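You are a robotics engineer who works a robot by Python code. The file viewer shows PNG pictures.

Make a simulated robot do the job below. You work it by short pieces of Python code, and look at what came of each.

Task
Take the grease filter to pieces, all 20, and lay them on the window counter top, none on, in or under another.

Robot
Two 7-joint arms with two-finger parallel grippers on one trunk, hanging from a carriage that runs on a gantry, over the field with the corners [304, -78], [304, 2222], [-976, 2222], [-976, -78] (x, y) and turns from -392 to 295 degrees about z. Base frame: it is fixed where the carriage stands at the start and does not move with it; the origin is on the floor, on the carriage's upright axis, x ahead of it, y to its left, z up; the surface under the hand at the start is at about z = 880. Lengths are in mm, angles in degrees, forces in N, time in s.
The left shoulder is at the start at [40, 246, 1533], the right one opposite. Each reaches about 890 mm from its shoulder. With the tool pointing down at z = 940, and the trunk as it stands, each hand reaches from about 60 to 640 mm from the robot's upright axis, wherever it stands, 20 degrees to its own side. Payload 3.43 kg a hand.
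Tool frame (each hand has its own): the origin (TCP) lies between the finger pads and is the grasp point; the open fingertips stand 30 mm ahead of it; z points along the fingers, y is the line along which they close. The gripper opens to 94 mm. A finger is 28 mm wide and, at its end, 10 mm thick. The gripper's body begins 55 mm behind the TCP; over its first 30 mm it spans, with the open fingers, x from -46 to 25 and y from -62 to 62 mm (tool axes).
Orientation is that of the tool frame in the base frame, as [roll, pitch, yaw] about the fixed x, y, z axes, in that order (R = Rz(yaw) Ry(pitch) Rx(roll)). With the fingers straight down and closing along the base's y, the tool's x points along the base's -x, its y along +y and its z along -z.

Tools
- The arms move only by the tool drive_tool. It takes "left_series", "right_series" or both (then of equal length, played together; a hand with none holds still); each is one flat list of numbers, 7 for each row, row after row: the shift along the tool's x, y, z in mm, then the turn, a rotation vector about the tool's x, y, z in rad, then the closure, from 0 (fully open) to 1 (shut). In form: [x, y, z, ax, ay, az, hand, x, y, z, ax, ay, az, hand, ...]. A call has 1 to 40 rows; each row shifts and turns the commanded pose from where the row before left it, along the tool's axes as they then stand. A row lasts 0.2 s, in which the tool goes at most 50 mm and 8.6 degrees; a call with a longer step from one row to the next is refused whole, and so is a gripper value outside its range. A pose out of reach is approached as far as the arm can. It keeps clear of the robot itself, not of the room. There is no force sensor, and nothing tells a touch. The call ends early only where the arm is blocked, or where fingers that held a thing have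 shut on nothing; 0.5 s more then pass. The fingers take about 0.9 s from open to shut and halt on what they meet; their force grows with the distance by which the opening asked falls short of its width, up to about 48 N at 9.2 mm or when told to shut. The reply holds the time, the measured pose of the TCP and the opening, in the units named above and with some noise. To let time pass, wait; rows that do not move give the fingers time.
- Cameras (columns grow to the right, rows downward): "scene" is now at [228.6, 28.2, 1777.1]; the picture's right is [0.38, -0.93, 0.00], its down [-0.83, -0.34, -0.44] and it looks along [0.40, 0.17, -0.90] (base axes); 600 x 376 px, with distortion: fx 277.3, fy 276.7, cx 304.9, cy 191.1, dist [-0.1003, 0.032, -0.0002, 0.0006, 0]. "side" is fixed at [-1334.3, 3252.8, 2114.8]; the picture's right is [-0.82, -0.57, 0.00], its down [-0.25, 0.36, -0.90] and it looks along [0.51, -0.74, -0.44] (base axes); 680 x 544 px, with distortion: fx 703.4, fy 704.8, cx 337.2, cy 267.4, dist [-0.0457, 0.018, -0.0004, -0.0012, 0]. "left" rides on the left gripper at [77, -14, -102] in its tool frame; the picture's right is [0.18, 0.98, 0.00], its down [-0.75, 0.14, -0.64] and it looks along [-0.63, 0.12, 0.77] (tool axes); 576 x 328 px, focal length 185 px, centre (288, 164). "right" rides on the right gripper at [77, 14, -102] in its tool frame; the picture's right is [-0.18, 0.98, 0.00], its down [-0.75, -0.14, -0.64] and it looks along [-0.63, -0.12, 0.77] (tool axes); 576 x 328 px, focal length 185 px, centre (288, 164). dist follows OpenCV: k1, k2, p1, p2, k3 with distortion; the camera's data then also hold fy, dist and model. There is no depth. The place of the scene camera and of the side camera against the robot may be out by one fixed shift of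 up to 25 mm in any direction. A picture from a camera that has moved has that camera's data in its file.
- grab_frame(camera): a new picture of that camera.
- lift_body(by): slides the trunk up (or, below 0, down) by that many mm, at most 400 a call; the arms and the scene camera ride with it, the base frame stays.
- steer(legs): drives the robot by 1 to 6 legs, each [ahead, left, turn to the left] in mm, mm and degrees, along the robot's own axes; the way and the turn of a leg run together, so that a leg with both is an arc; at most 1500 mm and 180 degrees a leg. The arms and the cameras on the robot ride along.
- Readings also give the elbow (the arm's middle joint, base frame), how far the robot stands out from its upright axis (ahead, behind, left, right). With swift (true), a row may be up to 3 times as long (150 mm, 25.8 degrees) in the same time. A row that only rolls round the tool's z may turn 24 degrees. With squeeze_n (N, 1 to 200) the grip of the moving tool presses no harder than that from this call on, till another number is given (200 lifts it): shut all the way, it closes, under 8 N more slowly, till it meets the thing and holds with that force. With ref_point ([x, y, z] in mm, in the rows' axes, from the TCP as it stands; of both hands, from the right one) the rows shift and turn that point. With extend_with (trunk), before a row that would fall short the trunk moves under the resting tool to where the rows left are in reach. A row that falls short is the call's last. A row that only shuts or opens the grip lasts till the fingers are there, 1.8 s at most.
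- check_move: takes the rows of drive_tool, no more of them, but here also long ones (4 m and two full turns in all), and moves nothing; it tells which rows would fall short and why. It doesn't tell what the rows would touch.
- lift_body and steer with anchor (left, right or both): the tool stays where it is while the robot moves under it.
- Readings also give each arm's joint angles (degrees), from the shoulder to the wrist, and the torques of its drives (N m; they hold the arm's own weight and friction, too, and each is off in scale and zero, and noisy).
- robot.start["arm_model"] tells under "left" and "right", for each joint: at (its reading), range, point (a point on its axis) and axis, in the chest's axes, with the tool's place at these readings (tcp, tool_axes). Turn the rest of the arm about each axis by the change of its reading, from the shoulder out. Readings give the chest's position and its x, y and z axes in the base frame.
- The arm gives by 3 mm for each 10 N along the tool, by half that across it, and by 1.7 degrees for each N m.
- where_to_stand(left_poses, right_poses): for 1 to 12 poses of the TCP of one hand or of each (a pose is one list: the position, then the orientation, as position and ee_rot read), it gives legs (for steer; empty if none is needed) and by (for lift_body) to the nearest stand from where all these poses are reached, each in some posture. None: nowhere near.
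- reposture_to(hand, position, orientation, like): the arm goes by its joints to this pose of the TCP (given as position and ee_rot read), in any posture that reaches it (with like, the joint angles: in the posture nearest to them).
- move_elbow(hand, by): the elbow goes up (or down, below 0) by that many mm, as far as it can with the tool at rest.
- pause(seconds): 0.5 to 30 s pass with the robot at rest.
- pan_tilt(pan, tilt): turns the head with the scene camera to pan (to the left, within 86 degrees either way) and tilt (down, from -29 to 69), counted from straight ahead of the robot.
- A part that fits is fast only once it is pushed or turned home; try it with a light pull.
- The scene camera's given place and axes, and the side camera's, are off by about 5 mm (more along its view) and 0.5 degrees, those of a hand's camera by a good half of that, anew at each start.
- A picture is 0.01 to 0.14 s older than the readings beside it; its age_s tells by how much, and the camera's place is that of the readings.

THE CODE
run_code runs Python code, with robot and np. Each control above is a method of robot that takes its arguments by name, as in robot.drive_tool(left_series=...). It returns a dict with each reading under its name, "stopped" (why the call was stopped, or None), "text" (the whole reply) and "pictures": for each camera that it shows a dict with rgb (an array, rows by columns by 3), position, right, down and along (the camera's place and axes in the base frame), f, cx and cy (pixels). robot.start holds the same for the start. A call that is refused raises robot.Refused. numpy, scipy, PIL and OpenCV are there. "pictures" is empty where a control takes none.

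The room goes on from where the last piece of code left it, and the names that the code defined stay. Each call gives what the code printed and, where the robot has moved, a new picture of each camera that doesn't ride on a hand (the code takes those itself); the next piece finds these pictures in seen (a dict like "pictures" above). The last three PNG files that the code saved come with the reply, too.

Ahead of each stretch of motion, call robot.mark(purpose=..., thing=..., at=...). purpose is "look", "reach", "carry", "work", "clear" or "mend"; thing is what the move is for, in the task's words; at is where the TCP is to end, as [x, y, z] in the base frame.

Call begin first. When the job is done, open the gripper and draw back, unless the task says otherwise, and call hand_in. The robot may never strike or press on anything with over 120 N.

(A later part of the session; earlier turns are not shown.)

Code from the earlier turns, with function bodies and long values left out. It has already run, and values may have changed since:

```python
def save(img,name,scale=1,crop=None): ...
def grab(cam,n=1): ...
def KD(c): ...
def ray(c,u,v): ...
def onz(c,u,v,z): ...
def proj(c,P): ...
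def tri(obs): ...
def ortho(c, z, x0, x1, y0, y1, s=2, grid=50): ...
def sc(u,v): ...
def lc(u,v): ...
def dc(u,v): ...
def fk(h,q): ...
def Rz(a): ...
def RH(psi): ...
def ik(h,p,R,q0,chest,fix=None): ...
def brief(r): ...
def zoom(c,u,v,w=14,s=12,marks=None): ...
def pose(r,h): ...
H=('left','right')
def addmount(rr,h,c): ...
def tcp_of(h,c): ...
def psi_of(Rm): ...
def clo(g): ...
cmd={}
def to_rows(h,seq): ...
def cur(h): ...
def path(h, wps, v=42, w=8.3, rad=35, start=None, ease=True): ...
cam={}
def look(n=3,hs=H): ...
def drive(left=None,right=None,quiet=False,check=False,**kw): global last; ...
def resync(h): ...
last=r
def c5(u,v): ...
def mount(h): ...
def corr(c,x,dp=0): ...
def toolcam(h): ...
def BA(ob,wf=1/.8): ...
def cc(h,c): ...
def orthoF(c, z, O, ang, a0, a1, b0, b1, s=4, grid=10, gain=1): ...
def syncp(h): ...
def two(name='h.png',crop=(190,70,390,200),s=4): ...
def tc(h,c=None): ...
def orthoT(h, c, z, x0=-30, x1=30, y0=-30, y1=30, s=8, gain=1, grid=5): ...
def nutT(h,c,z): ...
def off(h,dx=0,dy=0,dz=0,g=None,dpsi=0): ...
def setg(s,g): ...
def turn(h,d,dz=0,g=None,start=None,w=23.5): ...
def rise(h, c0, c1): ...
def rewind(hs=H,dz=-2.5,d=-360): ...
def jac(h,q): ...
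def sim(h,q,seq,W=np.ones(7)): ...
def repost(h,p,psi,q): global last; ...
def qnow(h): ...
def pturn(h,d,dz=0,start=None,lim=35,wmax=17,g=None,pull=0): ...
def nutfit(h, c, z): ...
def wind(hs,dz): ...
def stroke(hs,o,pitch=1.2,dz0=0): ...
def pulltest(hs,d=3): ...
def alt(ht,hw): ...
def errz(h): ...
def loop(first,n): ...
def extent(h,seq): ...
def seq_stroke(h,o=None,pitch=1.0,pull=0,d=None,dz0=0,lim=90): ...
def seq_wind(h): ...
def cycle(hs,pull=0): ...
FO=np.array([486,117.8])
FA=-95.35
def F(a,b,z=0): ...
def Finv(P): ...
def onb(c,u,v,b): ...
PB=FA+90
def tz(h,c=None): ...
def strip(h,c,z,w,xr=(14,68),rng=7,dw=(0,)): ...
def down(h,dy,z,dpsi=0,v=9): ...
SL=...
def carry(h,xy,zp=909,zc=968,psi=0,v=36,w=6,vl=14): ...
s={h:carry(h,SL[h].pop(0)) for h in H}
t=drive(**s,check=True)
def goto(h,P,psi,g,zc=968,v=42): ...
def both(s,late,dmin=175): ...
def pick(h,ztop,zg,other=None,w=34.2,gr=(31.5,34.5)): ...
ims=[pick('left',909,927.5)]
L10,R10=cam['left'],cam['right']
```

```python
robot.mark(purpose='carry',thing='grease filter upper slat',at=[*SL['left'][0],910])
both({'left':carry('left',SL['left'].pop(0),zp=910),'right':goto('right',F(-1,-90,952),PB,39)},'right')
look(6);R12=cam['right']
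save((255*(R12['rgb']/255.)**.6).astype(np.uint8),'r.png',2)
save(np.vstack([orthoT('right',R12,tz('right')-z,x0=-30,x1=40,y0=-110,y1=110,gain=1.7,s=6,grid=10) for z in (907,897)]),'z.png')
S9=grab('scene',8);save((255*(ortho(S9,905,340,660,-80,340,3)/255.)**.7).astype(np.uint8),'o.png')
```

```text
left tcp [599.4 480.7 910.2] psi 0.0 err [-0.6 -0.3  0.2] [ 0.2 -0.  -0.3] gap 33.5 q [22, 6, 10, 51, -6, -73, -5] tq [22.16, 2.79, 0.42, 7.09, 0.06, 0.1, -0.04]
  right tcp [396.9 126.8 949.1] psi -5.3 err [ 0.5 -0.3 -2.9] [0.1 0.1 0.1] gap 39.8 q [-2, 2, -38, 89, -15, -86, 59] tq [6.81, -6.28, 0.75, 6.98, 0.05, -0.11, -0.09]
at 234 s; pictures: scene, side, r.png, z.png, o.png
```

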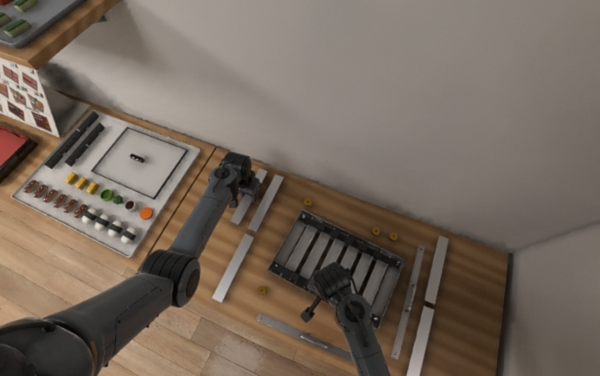

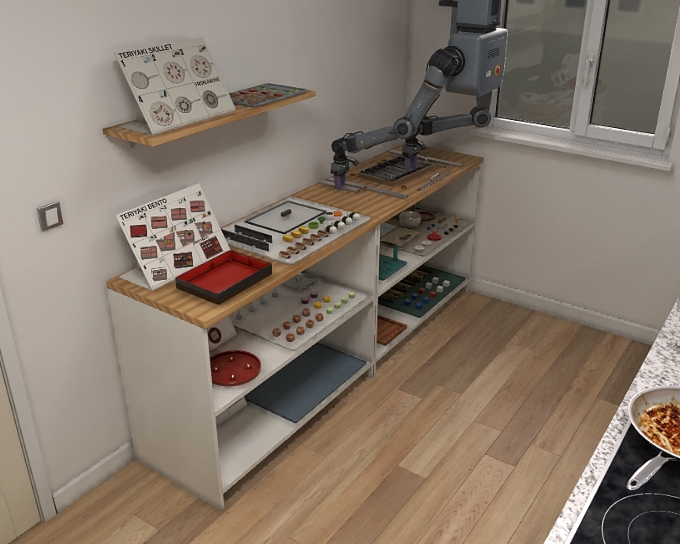

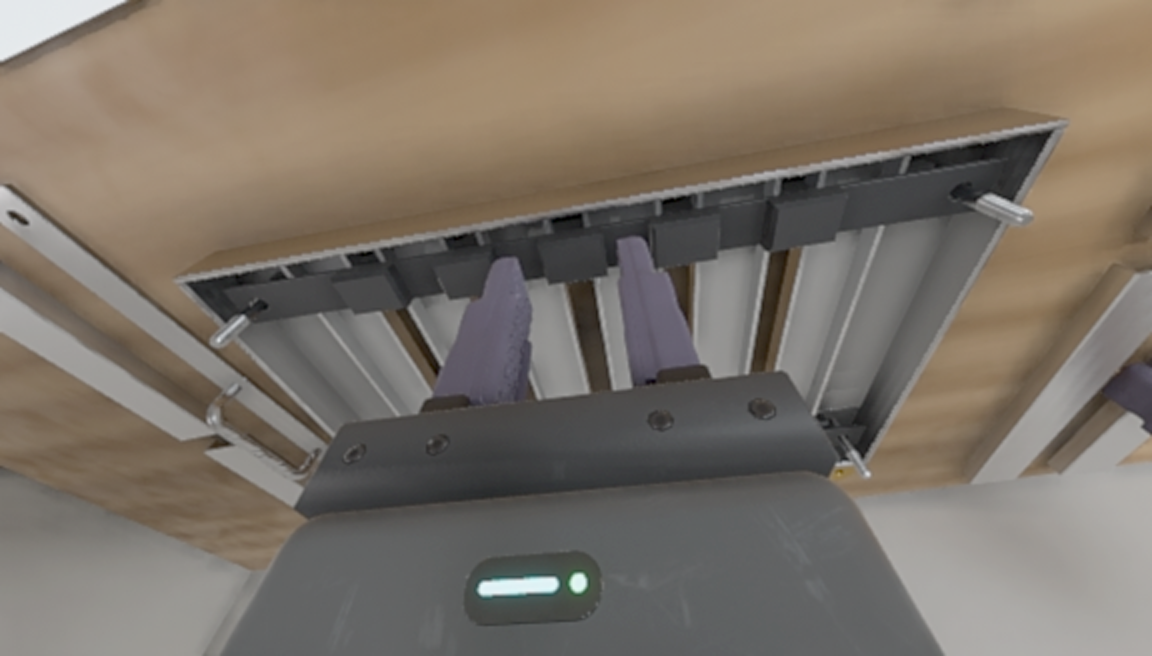

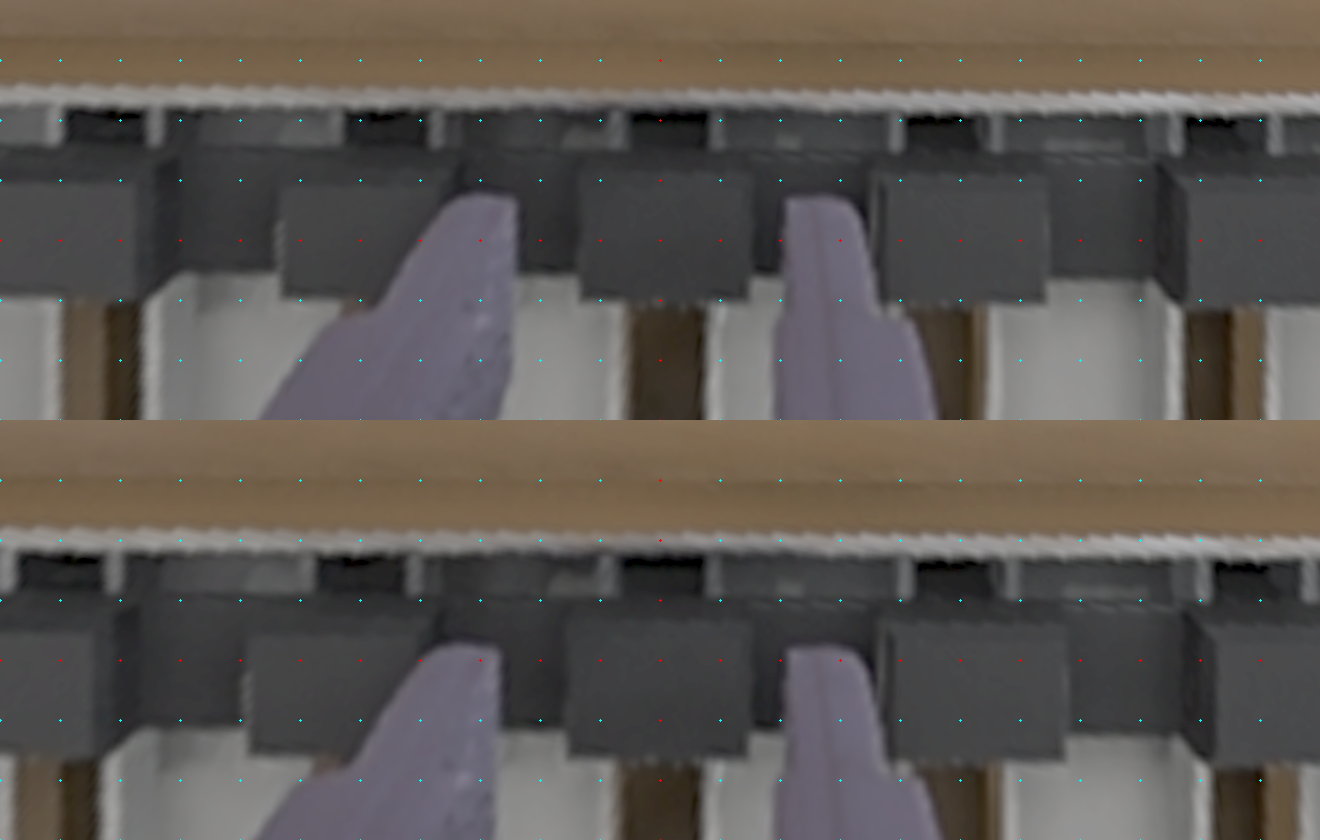

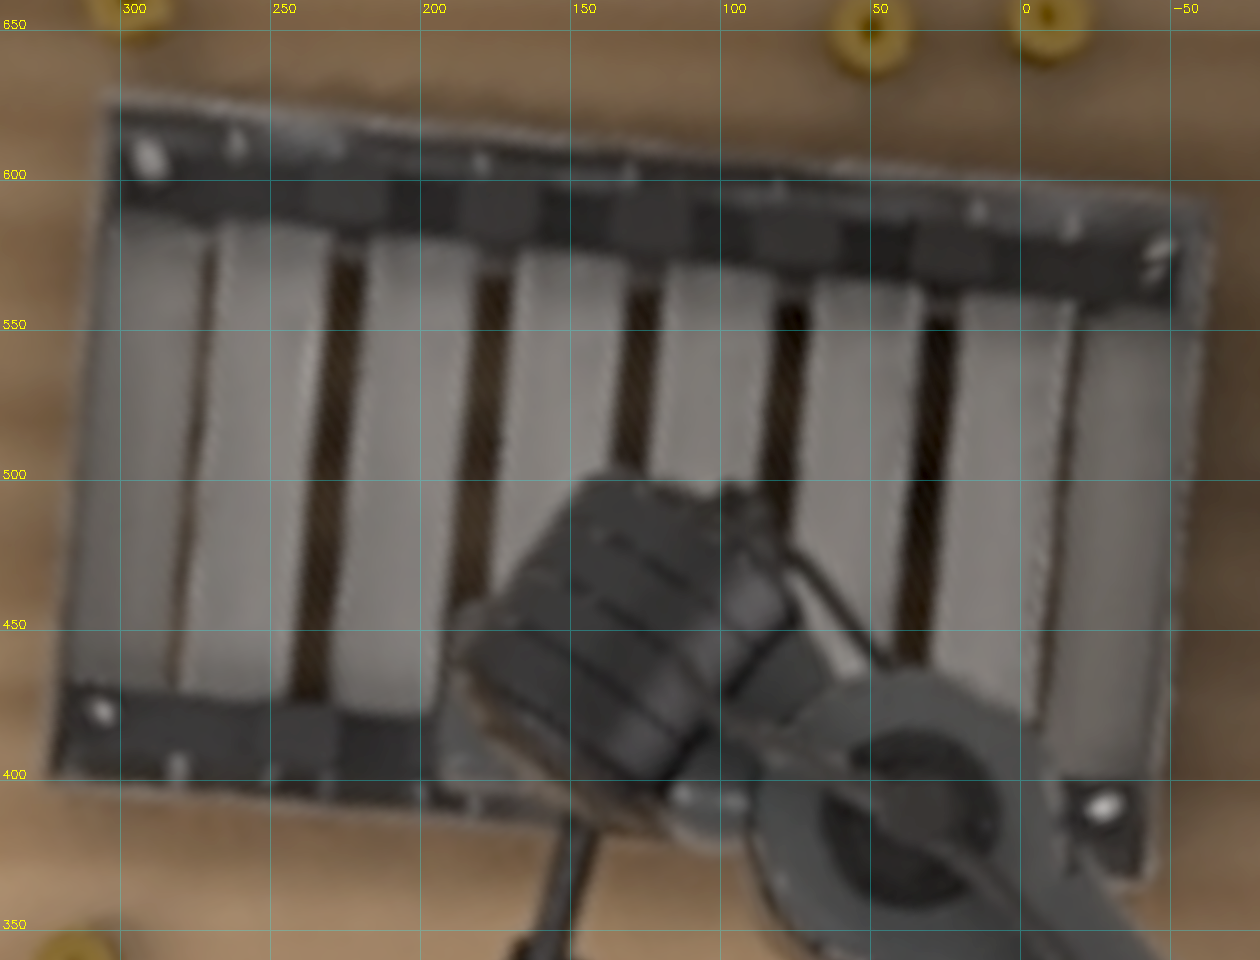

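```python
robot.mark(purpose='reach',thing='grease filter spacer strip (near)',at=F(-1,-90,928).tolist())
a=off('right',.5,.7,-4);b=a.copy();b[2]=929
drive(right=[a]+path('right',[b],start=a,v=8));look(3,hs=['right']);i1=cam['right']['rgb']
drive([off('left',g=40)],[off('right',g=0)])
assert 26<last['right_finger_gap']<29.5
robot.mark(purpose='carry',thing='grease filter spacer strip (near)',at=[293,95,914])
drive(path('left',[[600,481,968,0,40,24],[590,400,975,-2,39]],rad=20,v=25),path('right',[np.r_[off('right',dz=30),8],np.r_[off('right',dz=46),12]]));look(6)
g=lambda im:(255*(im/255.)**.6).astype(np.uint8)
save(np.vstack([g(cam['left']['rgb']),g(cam['right']['rgb'])]),'l.png',2)
save(g(grab('side',8)['rgb']),'d.png',9,(340,130,460,200))
```

```text
right tcp [396.3 126.6 929. ] psi -5.3 err [ 0.2 -1.3  0. ] [ 0.1  0.  -0.1] gap 40.2 q [-1, 3, -40, 85, -14, -83, 59] tq [6.26, -5.16, 1.16, 5.46, 0.13, 0.28, -0.2]
  left tcp [600.7 480.4 911.4] psi 0.0 err [ 0.7 -0.6  1.4] [ 0.1 -0.  -0.2] gap 40.2 q [22, 6, 10, 51, -7, -73, -5] tq [20.44, 3.21, 0.64, 6.23, 0.19, 0.08, 0.02]
  right tcp [396.8 126.8 929. ] psi -5.3 err [ 0.8 -1.2 -0. ] [-0.1  0.2 -0.1] gap 27.9 q [-1, 3, -40, 85, -14, -83, 59] tq [5.74, -3.53, 0.29, 4.77, 0.32, -0.09, -0.07]
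  left tcp [587.8 400.4 975.8] psi -2.0 err [-2.2  0.4  0.8] [ 0.3  0.  -0. ] gap 40.3 q [14, 1, 3, 73, -5, -87, 0] tq [18.95, -0.11, -0.38, 7.82, 0.0, -0.18, 0.01]
  right tcp [395.  127.4 973. ] psi -5.3 err [-1.1 -0.5 -2. ] [ 0.   0.1 -0.1] gap 27.9 q [-3, 2, -38, 94, -15, -90, 58] tq [7.21, -6.47, -0.06, 7.04, 0.14, 0.04, -0.07]
at 238 s; pictures: scene, side, l.png, d.png
```

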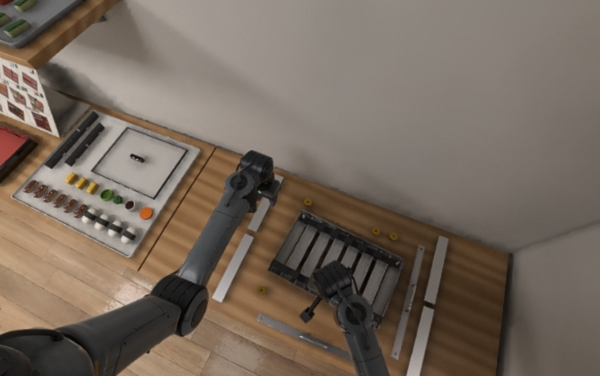

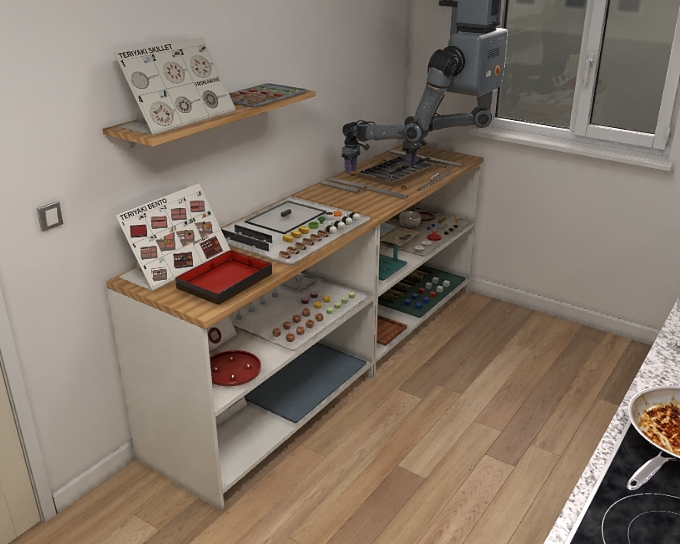

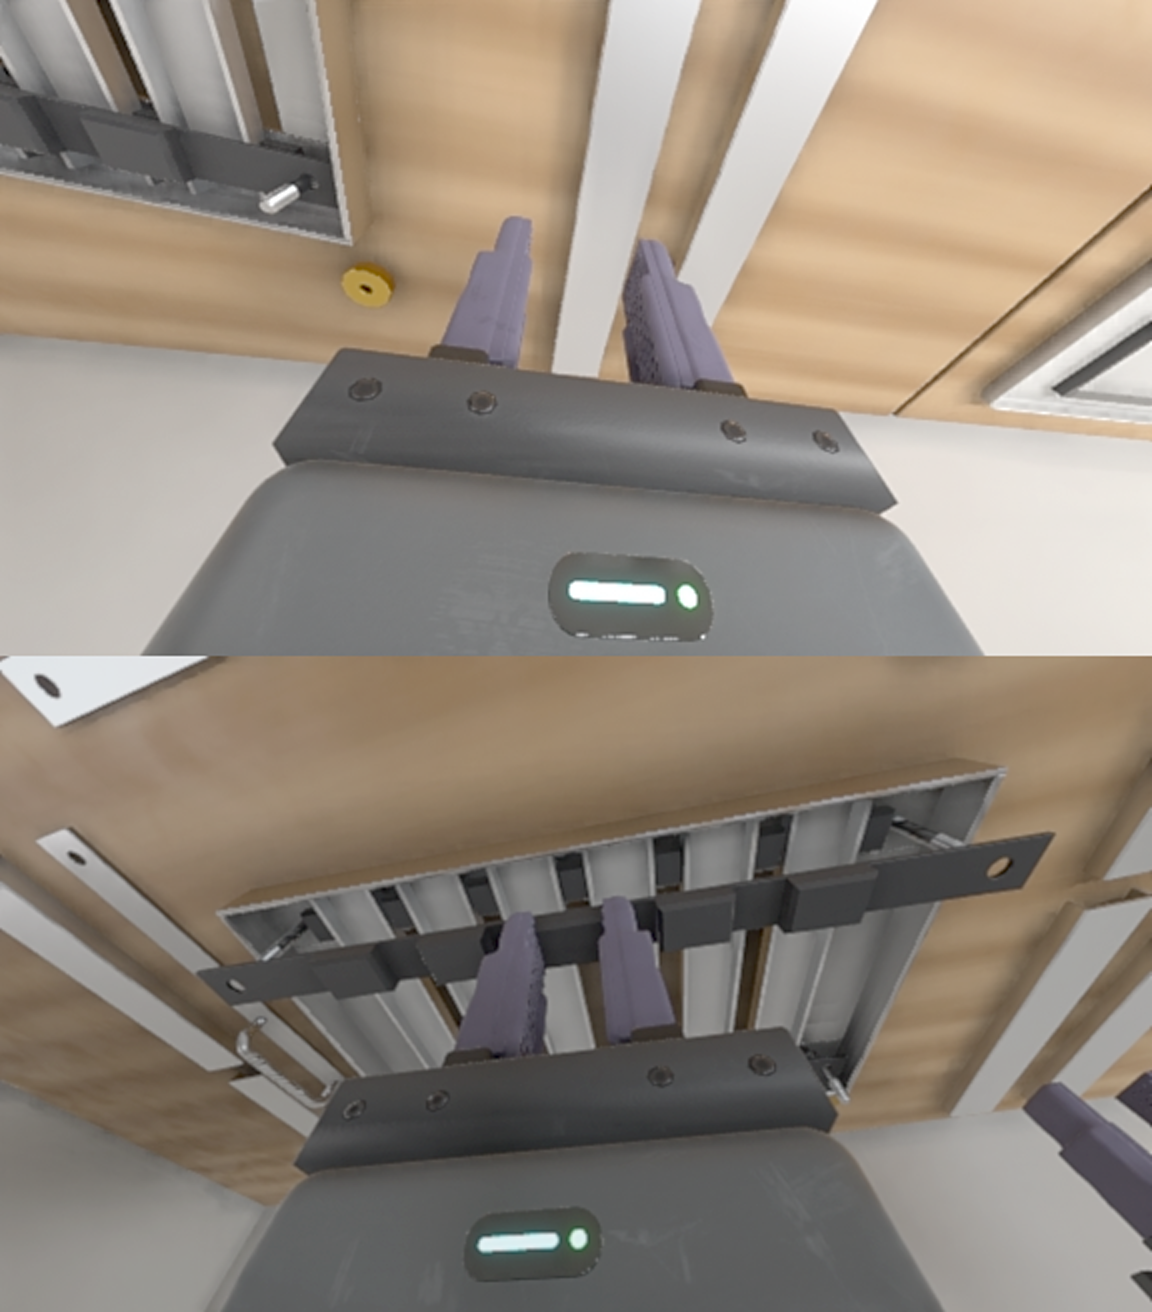

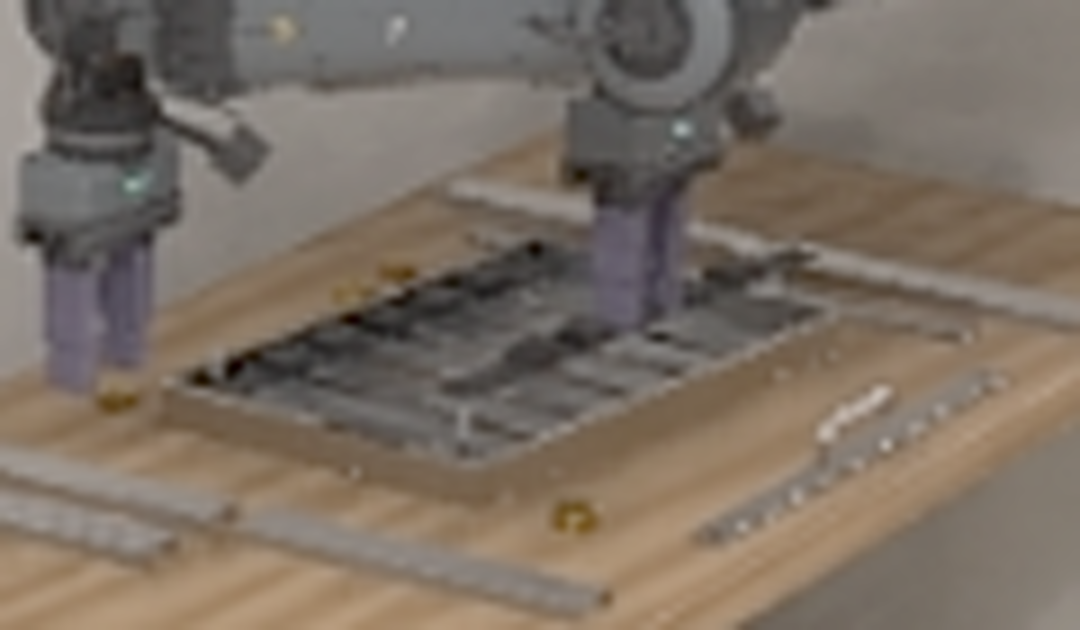

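```python
sr=path('right',[[294,95,968,0,0],[294,95,919,0,0,18],[294,95,913.5,0,0,4]],rad=17,v=28,w=6)
both({'right':sr,'left':goto('left',F(-1,90,952),PB,39,zc=975)},'left',dmin=240)
look(6);L12=cam['left']
save(np.vstack([g(cam['left']['rgb']),g(cam['right']['rgb'])]),'l.png',2)
save(orthoT('left',L12,tz('left')-906.5,x0=-30,x1=40,y0=-110,y1=110,gain=1.7,s=6,grid=10),'z.png')
```

```text
left tcp [573.8 111.9 950.2] psi -5.3 err [-1.9  1.5 -1.8] [ 0.1  0.1 -0. ] gap 40.3 q [25, -12, -28, 50, -8, -78, 33] tq [21.43, -7.1, -0.09, 7.66, 0.03, -0.08, -0.07]
  right tcp [294.7  94.8 913.4] psi 0.0 err [ 0.7 -0.2 -0.1] [-0.2 -0.  -0.1] gap 27.9 q [-9, 15, -48, 97, -17, -79, 67] tq [2.11, -1.91, 0.53, 5.75, 0.11, -0.17, -0.11]
at 241 s; pictures: scene, side, l.png, z.png
```

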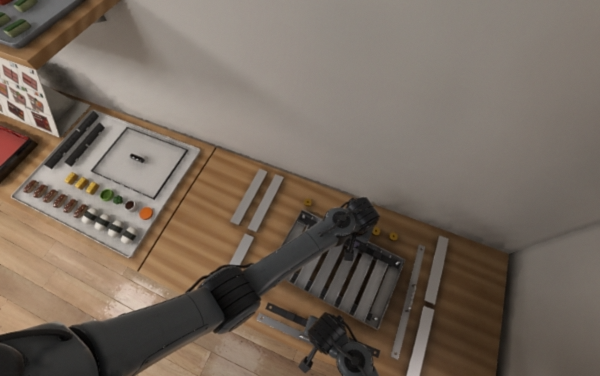

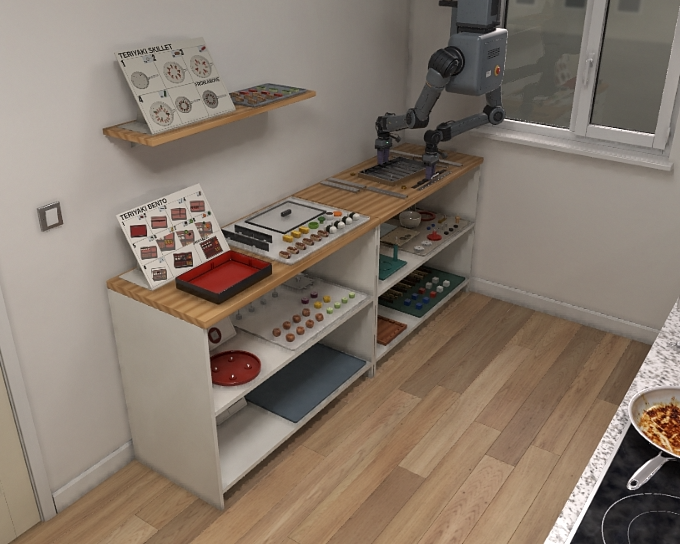

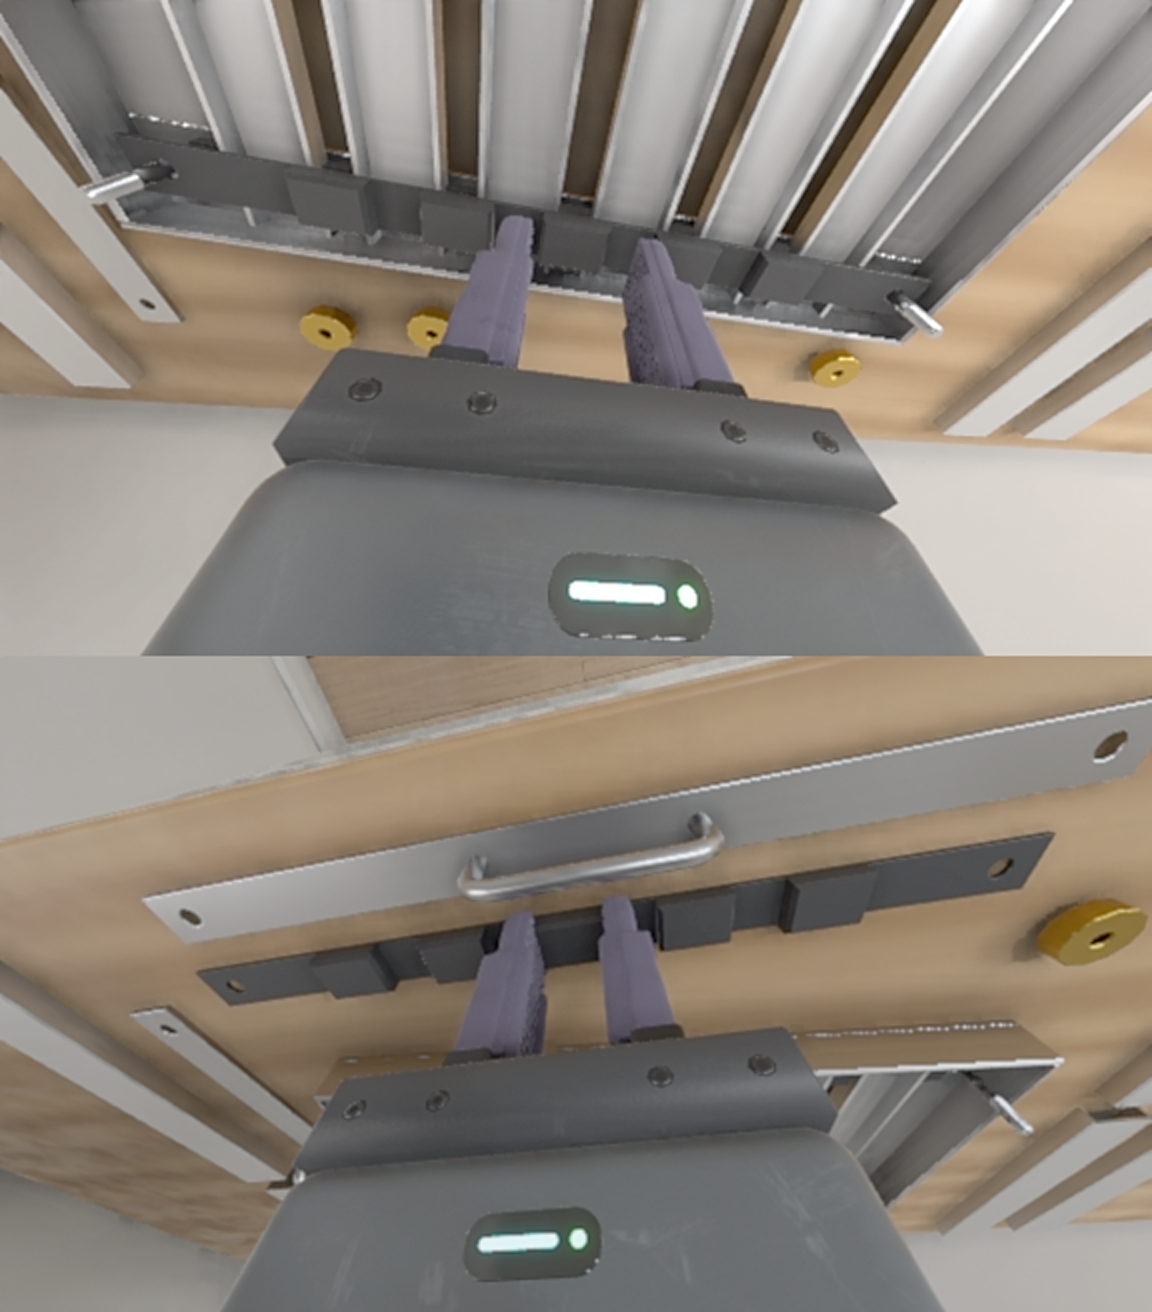

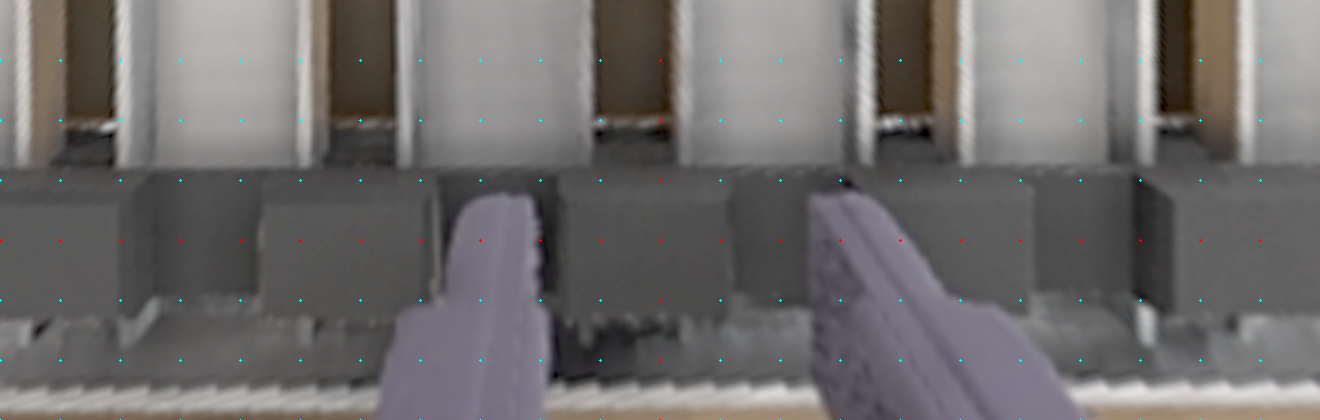

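```python
robot.mark(purpose='reach',thing='grease filter spacer strip (far)',at=F(-1,90,929).tolist())
a=off('left',-2.4,-2.1,-4);b=a.copy();b[2]=930
drive(left=[a]+path('left',[b],start=a,v=8))
drive([off('left',g=0)],[off('right',g=38)])
assert 26<last['left_finger_gap']<29.5
robot.mark(purpose='carry',thing='grease filter spacer strip (far)',at=[331,95,914])
drive(path('left',[np.r_[off('left',dz=30),8],np.r_[off('left',dz=44),12]]),path('right',[[294,95,972,0,38,24],[420,-85,972,-4,40]],rad=20));look(4)
save(np.vstack([g(cam['left']['rgb']),g(cam['right']['rgb'])]),'l.png',2)
```

```text
left tcp [577.3 107.9 929.9] psi -5.3 err [-0.6 -0.2 -0.1] [ 0.1  0.1 -0.2] gap 40.3 q [28, -13, -28, 42, -7, -73, 32] tq [21.54, -6.62, -0.25, 7.44, 0.06, -0.18, 0.03]
  left tcp [577.1 108.1 929. ] psi -5.3 err [-0.8  0.  -1. ] [ 0.1  0.1 -0.1] gap 27.7 q [28, -14, -28, 42, -7, -72, 32] tq [21.68, -7.09, 0.18, 6.88, -0.04, -0.17, -0.05]
  right tcp [295.2  95.3 913.2] psi 0.0 err [ 1.2  0.3 -0.3] [-0.1 -0.1 -0.1] gap 37.8 q [-9, 15, -48, 97, -17, -79, 67] tq [2.39, -1.21, 0.35, 5.93, 0.23, -0.01, -0.14]
  left tcp [577.7 109.4 974.8] psi -5.3 err [-0.2  1.4  0.8] [ 0.1  0.  -0.1] gap 27.7 q [24, -12, -27, 56, -9, -82, 33] tq [22.19, -7.18, 0.09, 7.47, 0.01, -0.07, -0.02]
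  right tcp [418.9 -85.4 968.9] psi -4.0 err [-1.1 -0.4 -3.1] [ 0.1  0.  -0.2] gap 40.8 q [-14, 0, 1, 103, -31, -89, 33] tq [5.11, 0.57, -0.23, 7.27, 0.11, -0.03, -0.14]
at 246 s; pictures: scene, side, l.png
```

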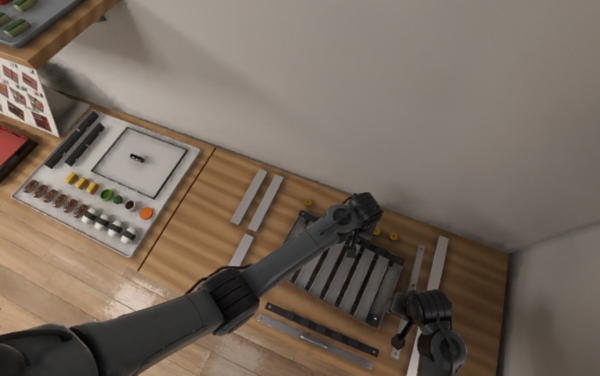

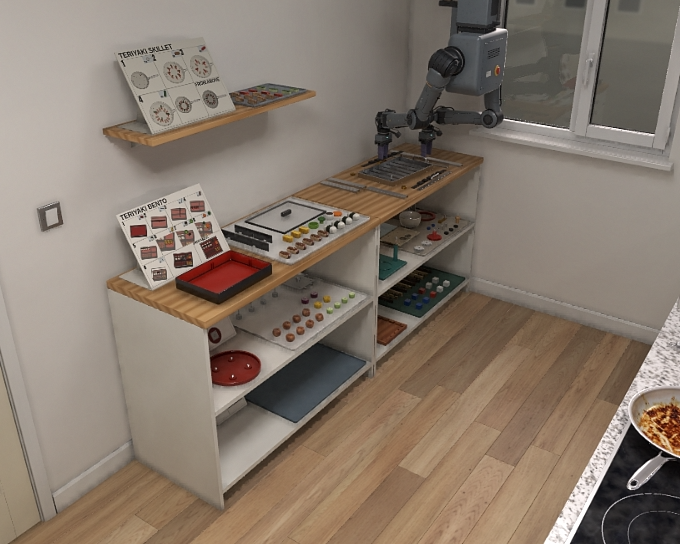

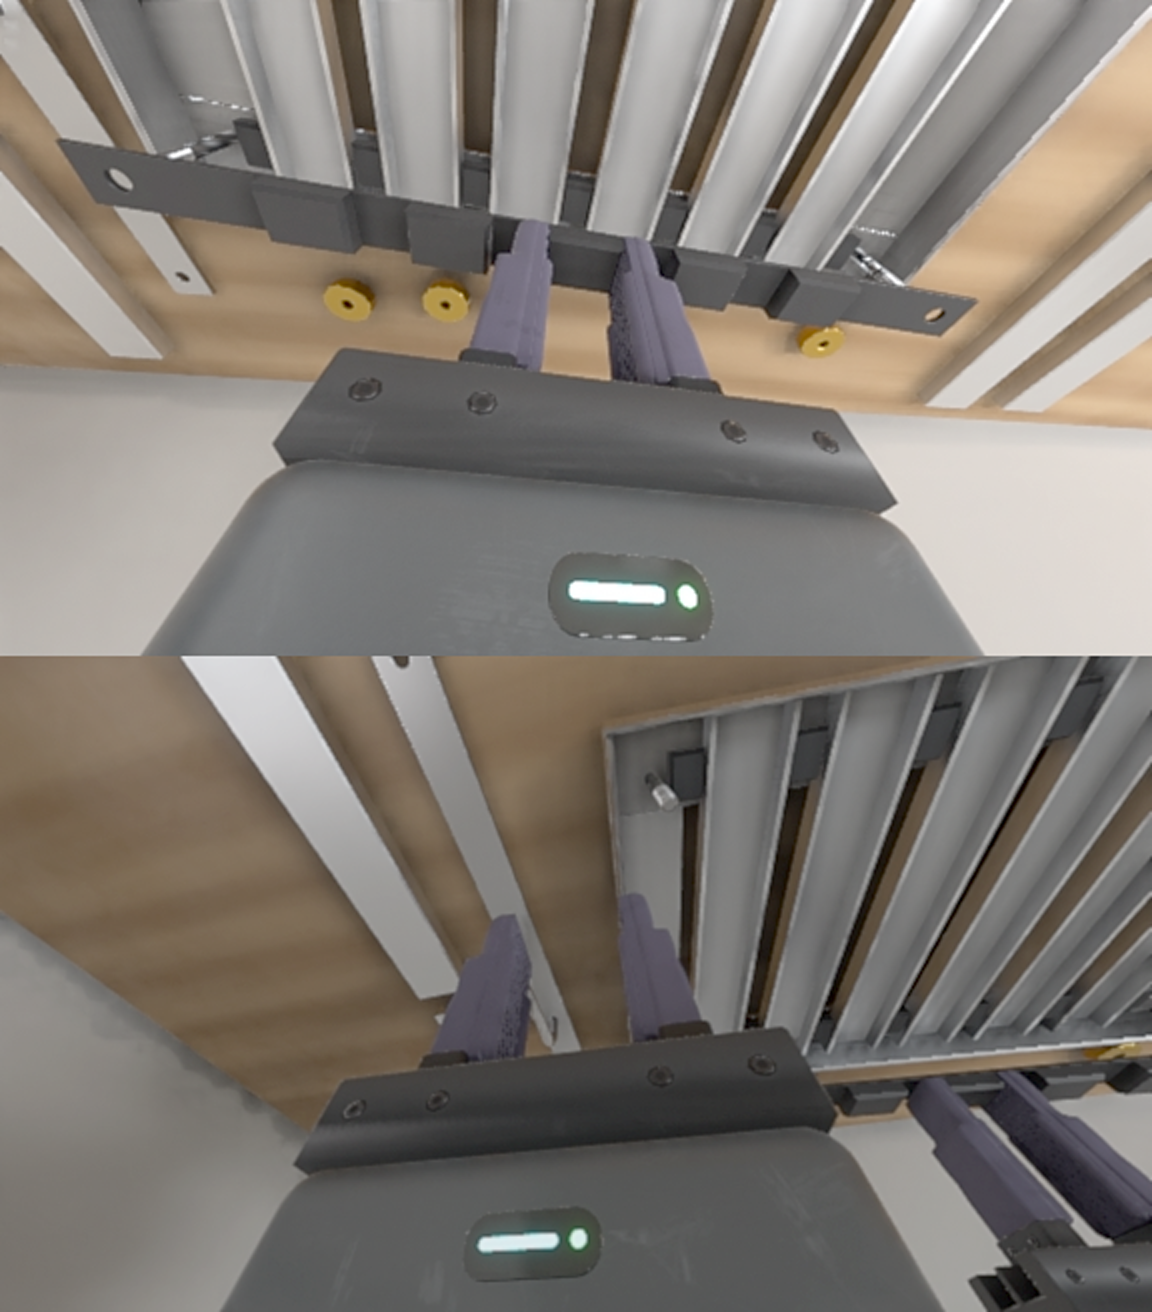

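```python
sl=[cur('left')]+path('left',[[330,97,972,0,0],[330,97,919,0,0,18],[330,97,913.5,0,0,4]],rad=15,v=30,w=6)
sr=path('right',[[440,-80,1020,-4,40]],v=35)
t=drive(sl,sr,check=True);assert 'every' in t,t
drive(sl,sr);look(5)
save(np.vstack([g(cam['left']['rgb']),g(cam['right']['rgb'])]),'l.png',2)
save(orthoF(cc('right',cam['right']),896,FO,FA,-200,200,-130,130,3,gain=1.5,grid=10),'o.png')
```

```text
left tcp [329.7  97.6 913.5] psi 0.0 err [-0.3  0.6  0. ] [ 0.   0.1 -0.1] gap 27.7 q [-3, 4, -52, 86, -3, -81, 55] tq [5.89, -5.98, 0.11, 8.05, -0.01, 0.04, -0.05]
  right tcp [ 438.4  -77.1 1018.1] psi -4.0 err [-1.6  2.9 -1.9] [0.1 0.  0. ] gap 40.8 q [-11, -5, 4, 108, -31, -98, 30] tq [5.9, -1.4, -0.25, 7.2, 0.11, -0.07, -0.11]
at 249 s; pictures: scene, side, l.png, o.png
```

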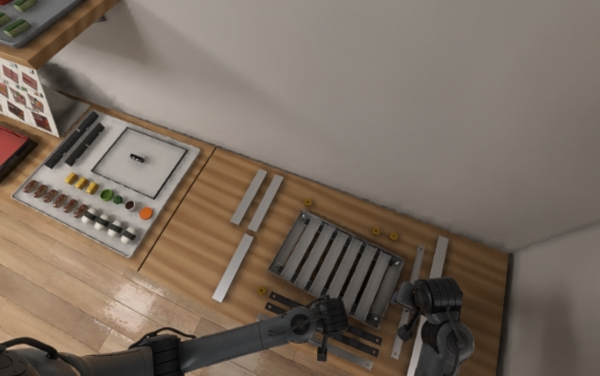

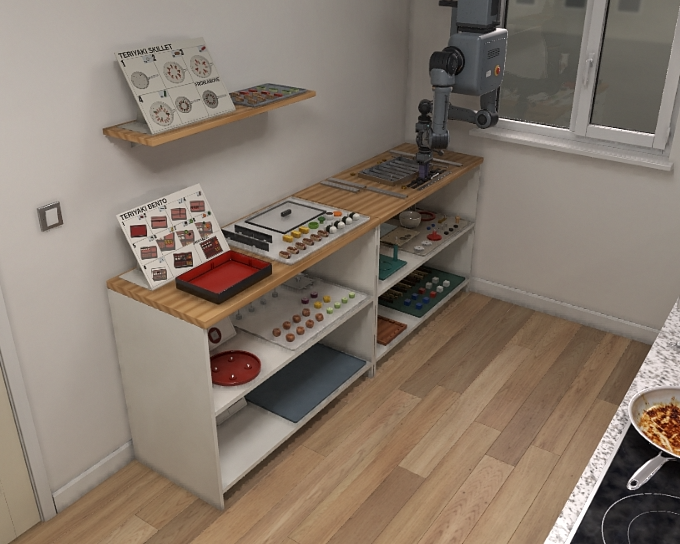

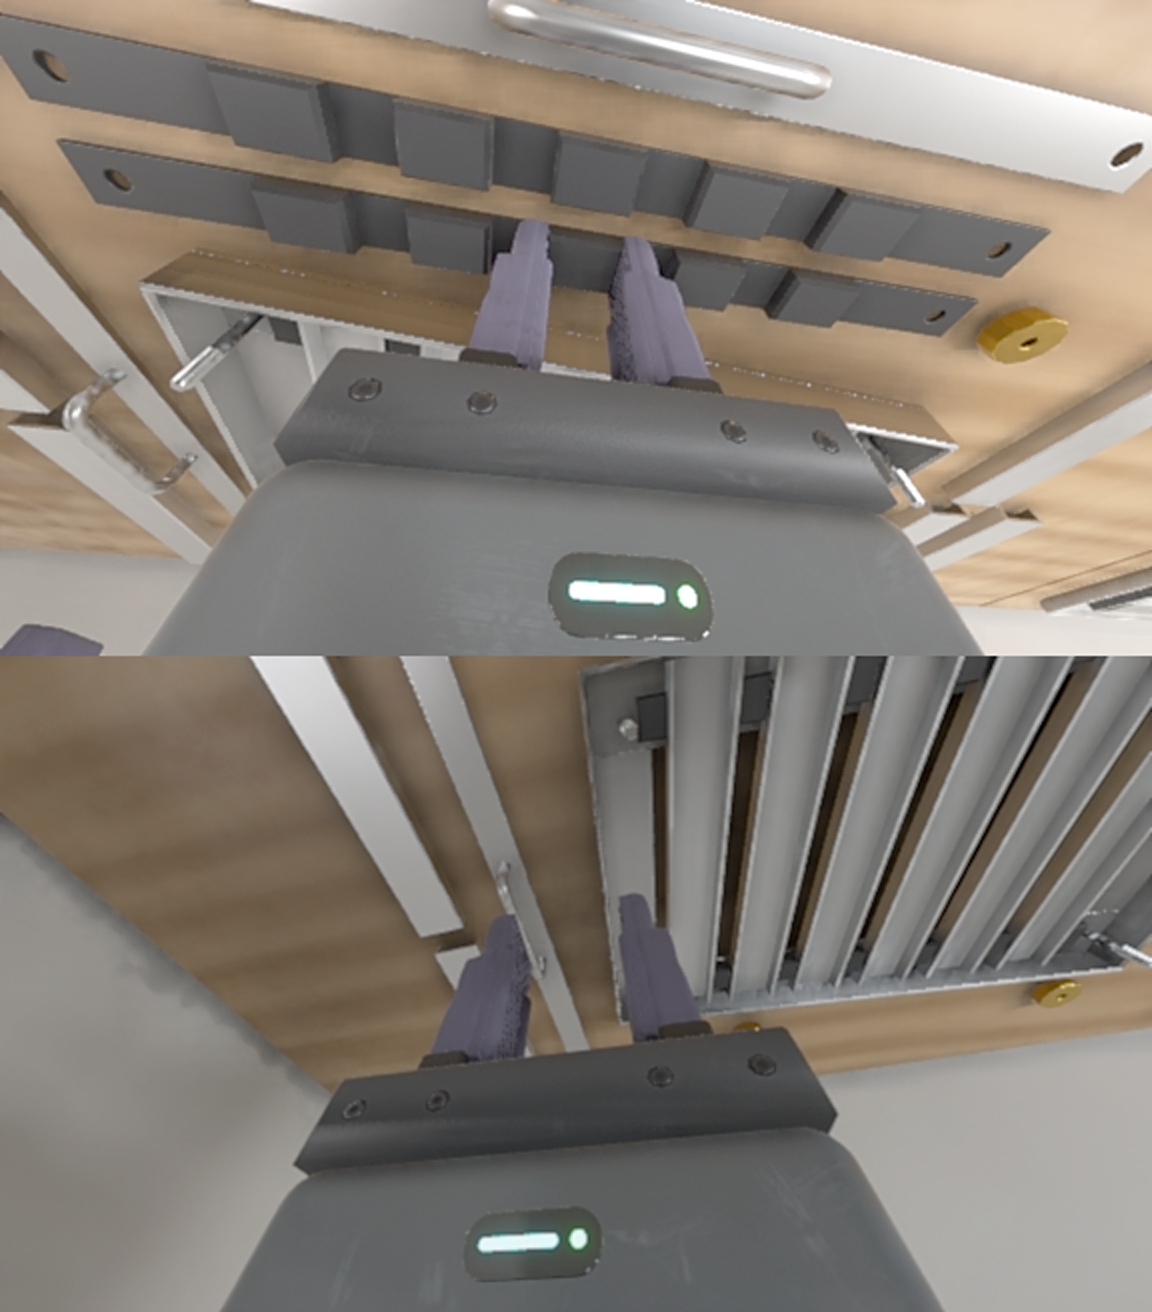

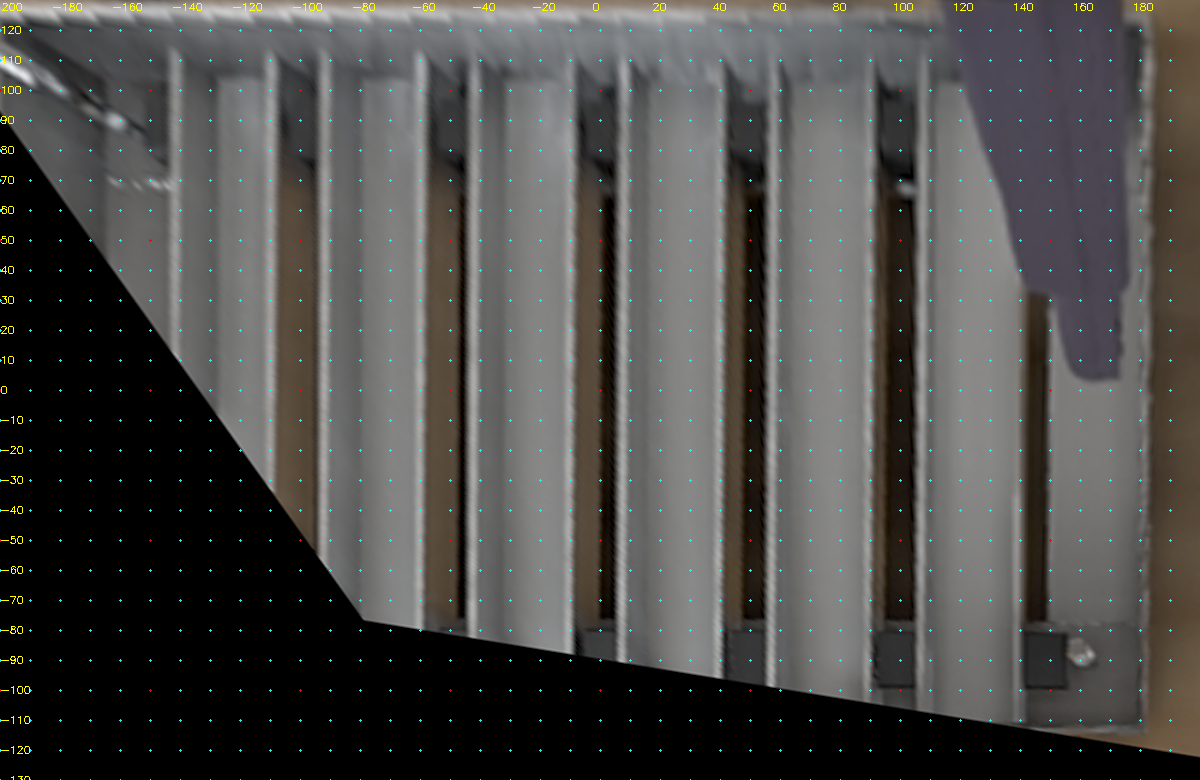

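```python
robot.mark(purpose='clear',thing='grease filter spacer strip (far)',at=[330,97,968])
a=off('left',dz=-1)
drive(left=[a,setg(a,39.5)],quiet=True)
cmd['right']['p']+=np.array([-.7,.5,-1.2])
robot.mark(purpose='reach',thing='grease filter lower slats (outer two)',at=F(-125,0,915).tolist())
sr=path('right',[[*F(124,0,965),PB,40],[*F(124,0,938),PB,40,14]],rad=15,v=30)
both({'left':goto('left',F(-125,0,938),PB,39.5,zc=964),'right':sr+sr[-1:]},'right',dmin=195)
look(4)
O={h:strip(h,cam[h],tz(h)-896,34.2) for h in H};print(O)
save(np.hstack([orthoT(h,cam[h],tz(h)-896,x0=-40,x1=90,y0=-60,y1=60,gain=1.2,s=6,grid=10) for h in H]),'z.png')
```

```text
left tcp [496.  243.3 937.7] psi -5.3 err [-1.7  1.1 -0.3] [ 0.1 -0.3 -0.1] gap 40.1 q [3, 1, -18, 81, -16, -84, 28] tq [13.51, -2.53, 0.06, 7.6, 0.04, -0.04, 0.02]
  right tcp [474.7  -5.6 938.7] psi -5.3 err [0.3 0.1 0.7] [ 0.  -0.2  0.1] gap 40.8 q [-1, 3, -15, 86, -23, -84, 43] tq [8.49, -2.51, 0.74, 7.0, -0.01, -0.13, -0.12]
{'left': array([-1.8 , -0.25, 34.2 ]), 'right': array([-0.2,  0.5, 34.2])}
at 252 s; pictures: scene, side, z.png
```

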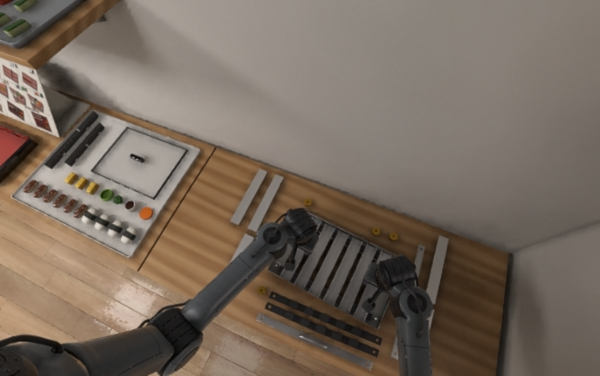

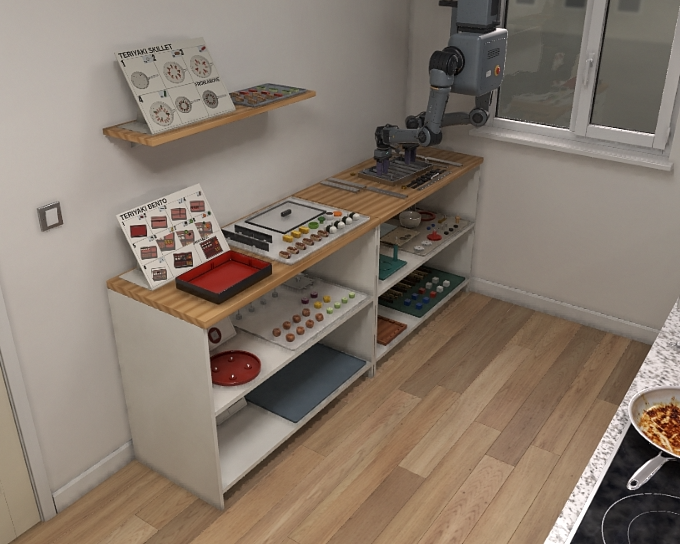

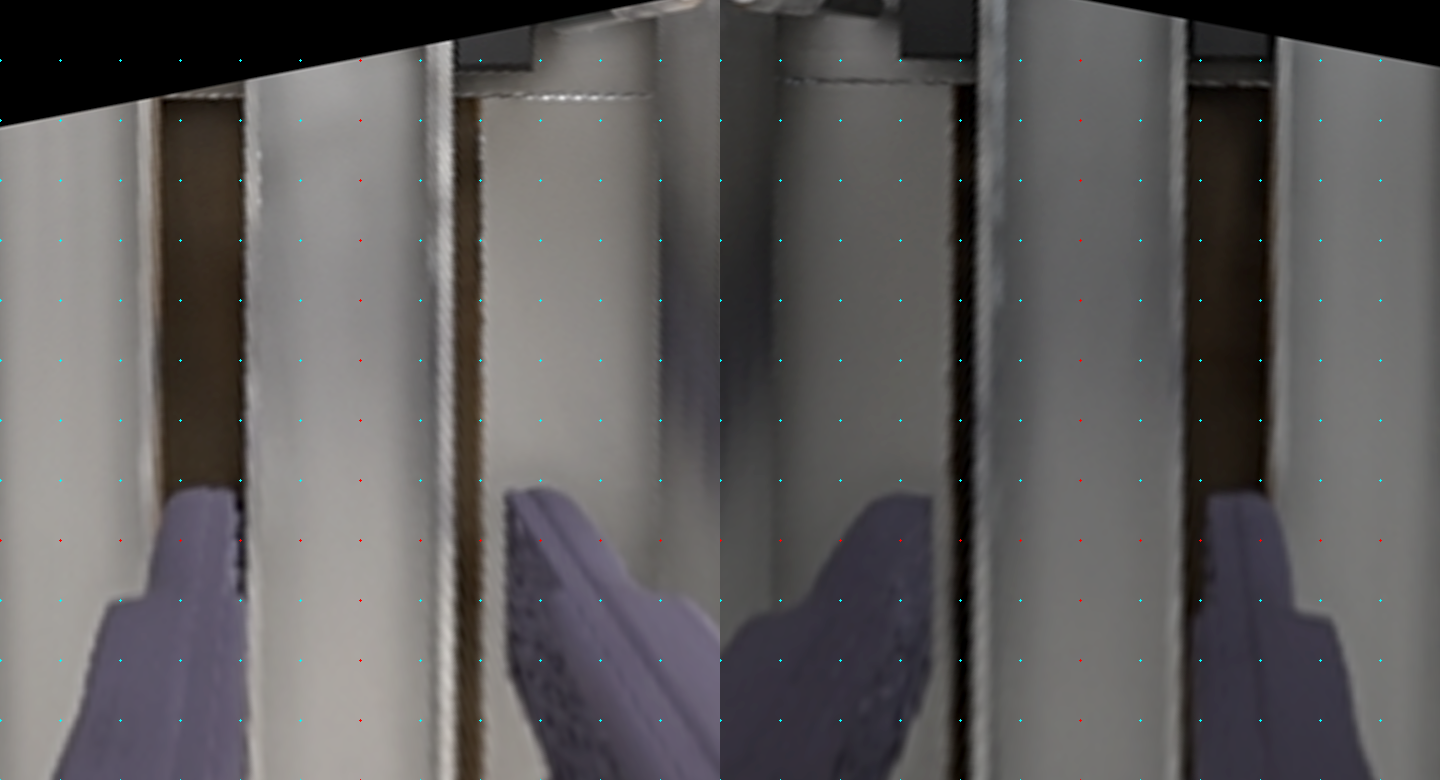

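```python
drive(**{h:down(h,O[h][0]*.8,915.5) for h in H});look(1)
assert all(errz(h)<2.6 for h in H)
r=drive(**{h:[off(h,g=0)] for h in H});assert all(31.5<r[h+'_finger_gap']<34.5 for h in H)
print(SL)
robot.mark(purpose='carry',thing='grease filter lower slats (outer two)',at=[*SL['left'][0],913])
s={h:carry(h,SL[h].pop(0),zp=913,zc=974) for h in H}
t=drive(**s,check=True);print(t);assert 'every' in t
drive(**s);look(4)
save(np.vstack([cam['left']['rgb'],g(cam['right']['rgb'])]),'l.png',2)
print(last['stands out'])
```

```text
left tcp [496.7 241.  915.1] psi -5.3 err [-0.8  0.1 -0.4] [ 0.  -0.2 -0. ] gap 40.1 q [5, 1, -20, 76, -14, -80, 28] tq [14.33, -2.46, 0.22, 7.7, -0.03, -0.06, -0.03]
  right tcp [473.7  -6.1 915.9] psi -5.3 err [-0.7 -0.3  0.4] [ 0.  -0.1 -0. ] gap 40.8 q [0, 4, -17, 81, -22, -80, 43] tq [9.49, -1.71, 0.51, 7.1, 0.23, -0.05, -0.13]
  left tcp [496.7 241.  915.1] psi -5.3 err [-0.8  0.2 -0.4] [ 0.  -0.2 -0. ] gap 33.1 q [5, 1, -20, 76, -14, -80, 28] tq [15.14, -2.63, -0.36, 7.07, 0.02, -0.07, -0.01]
  right tcp [473.8  -6.  915.9] psi -5.3 err [-0.6 -0.2  0.4] [ 0.  -0.1 -0. ] gap 33.3 q [0, 4, -17, 81, -22, -80, 43] tq [9.09, -1.54, 0.32, 7.71, 0.19, -0.11, -0.1]
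{'left': [(360, 481), (600, 544), (360, 544), (480, 607)], 'right': [(600, -247), (360, -247)]}
every row is in reach
  left tcp [359.8 481.7 913.2] psi 0.0 err [-0.2  0.7  0.2] [-0.1  0.1 -0.2] gap 33.1 q [-18, -1, 23, 97, -30, -78, 7] tq [4.81, 1.72, 0.7, 7.48, -0.07, -0.13, -0.02]
  right tcp [ 600.4 -248.1  912.1] psi 0.0 err [ 0.4 -1.1 -0.9] [ 0.3  0.2 -0.2] gap 32.9 q [24, 14, 6, 46, -29, -70, 16] tq [16.85, 6.38, 0.79, 6.7, 0.24, -0.02, -0.17]
[571.0, 113.0, 406.0, 451.0]
at 258 s; pictures: scene, side, l.png
```

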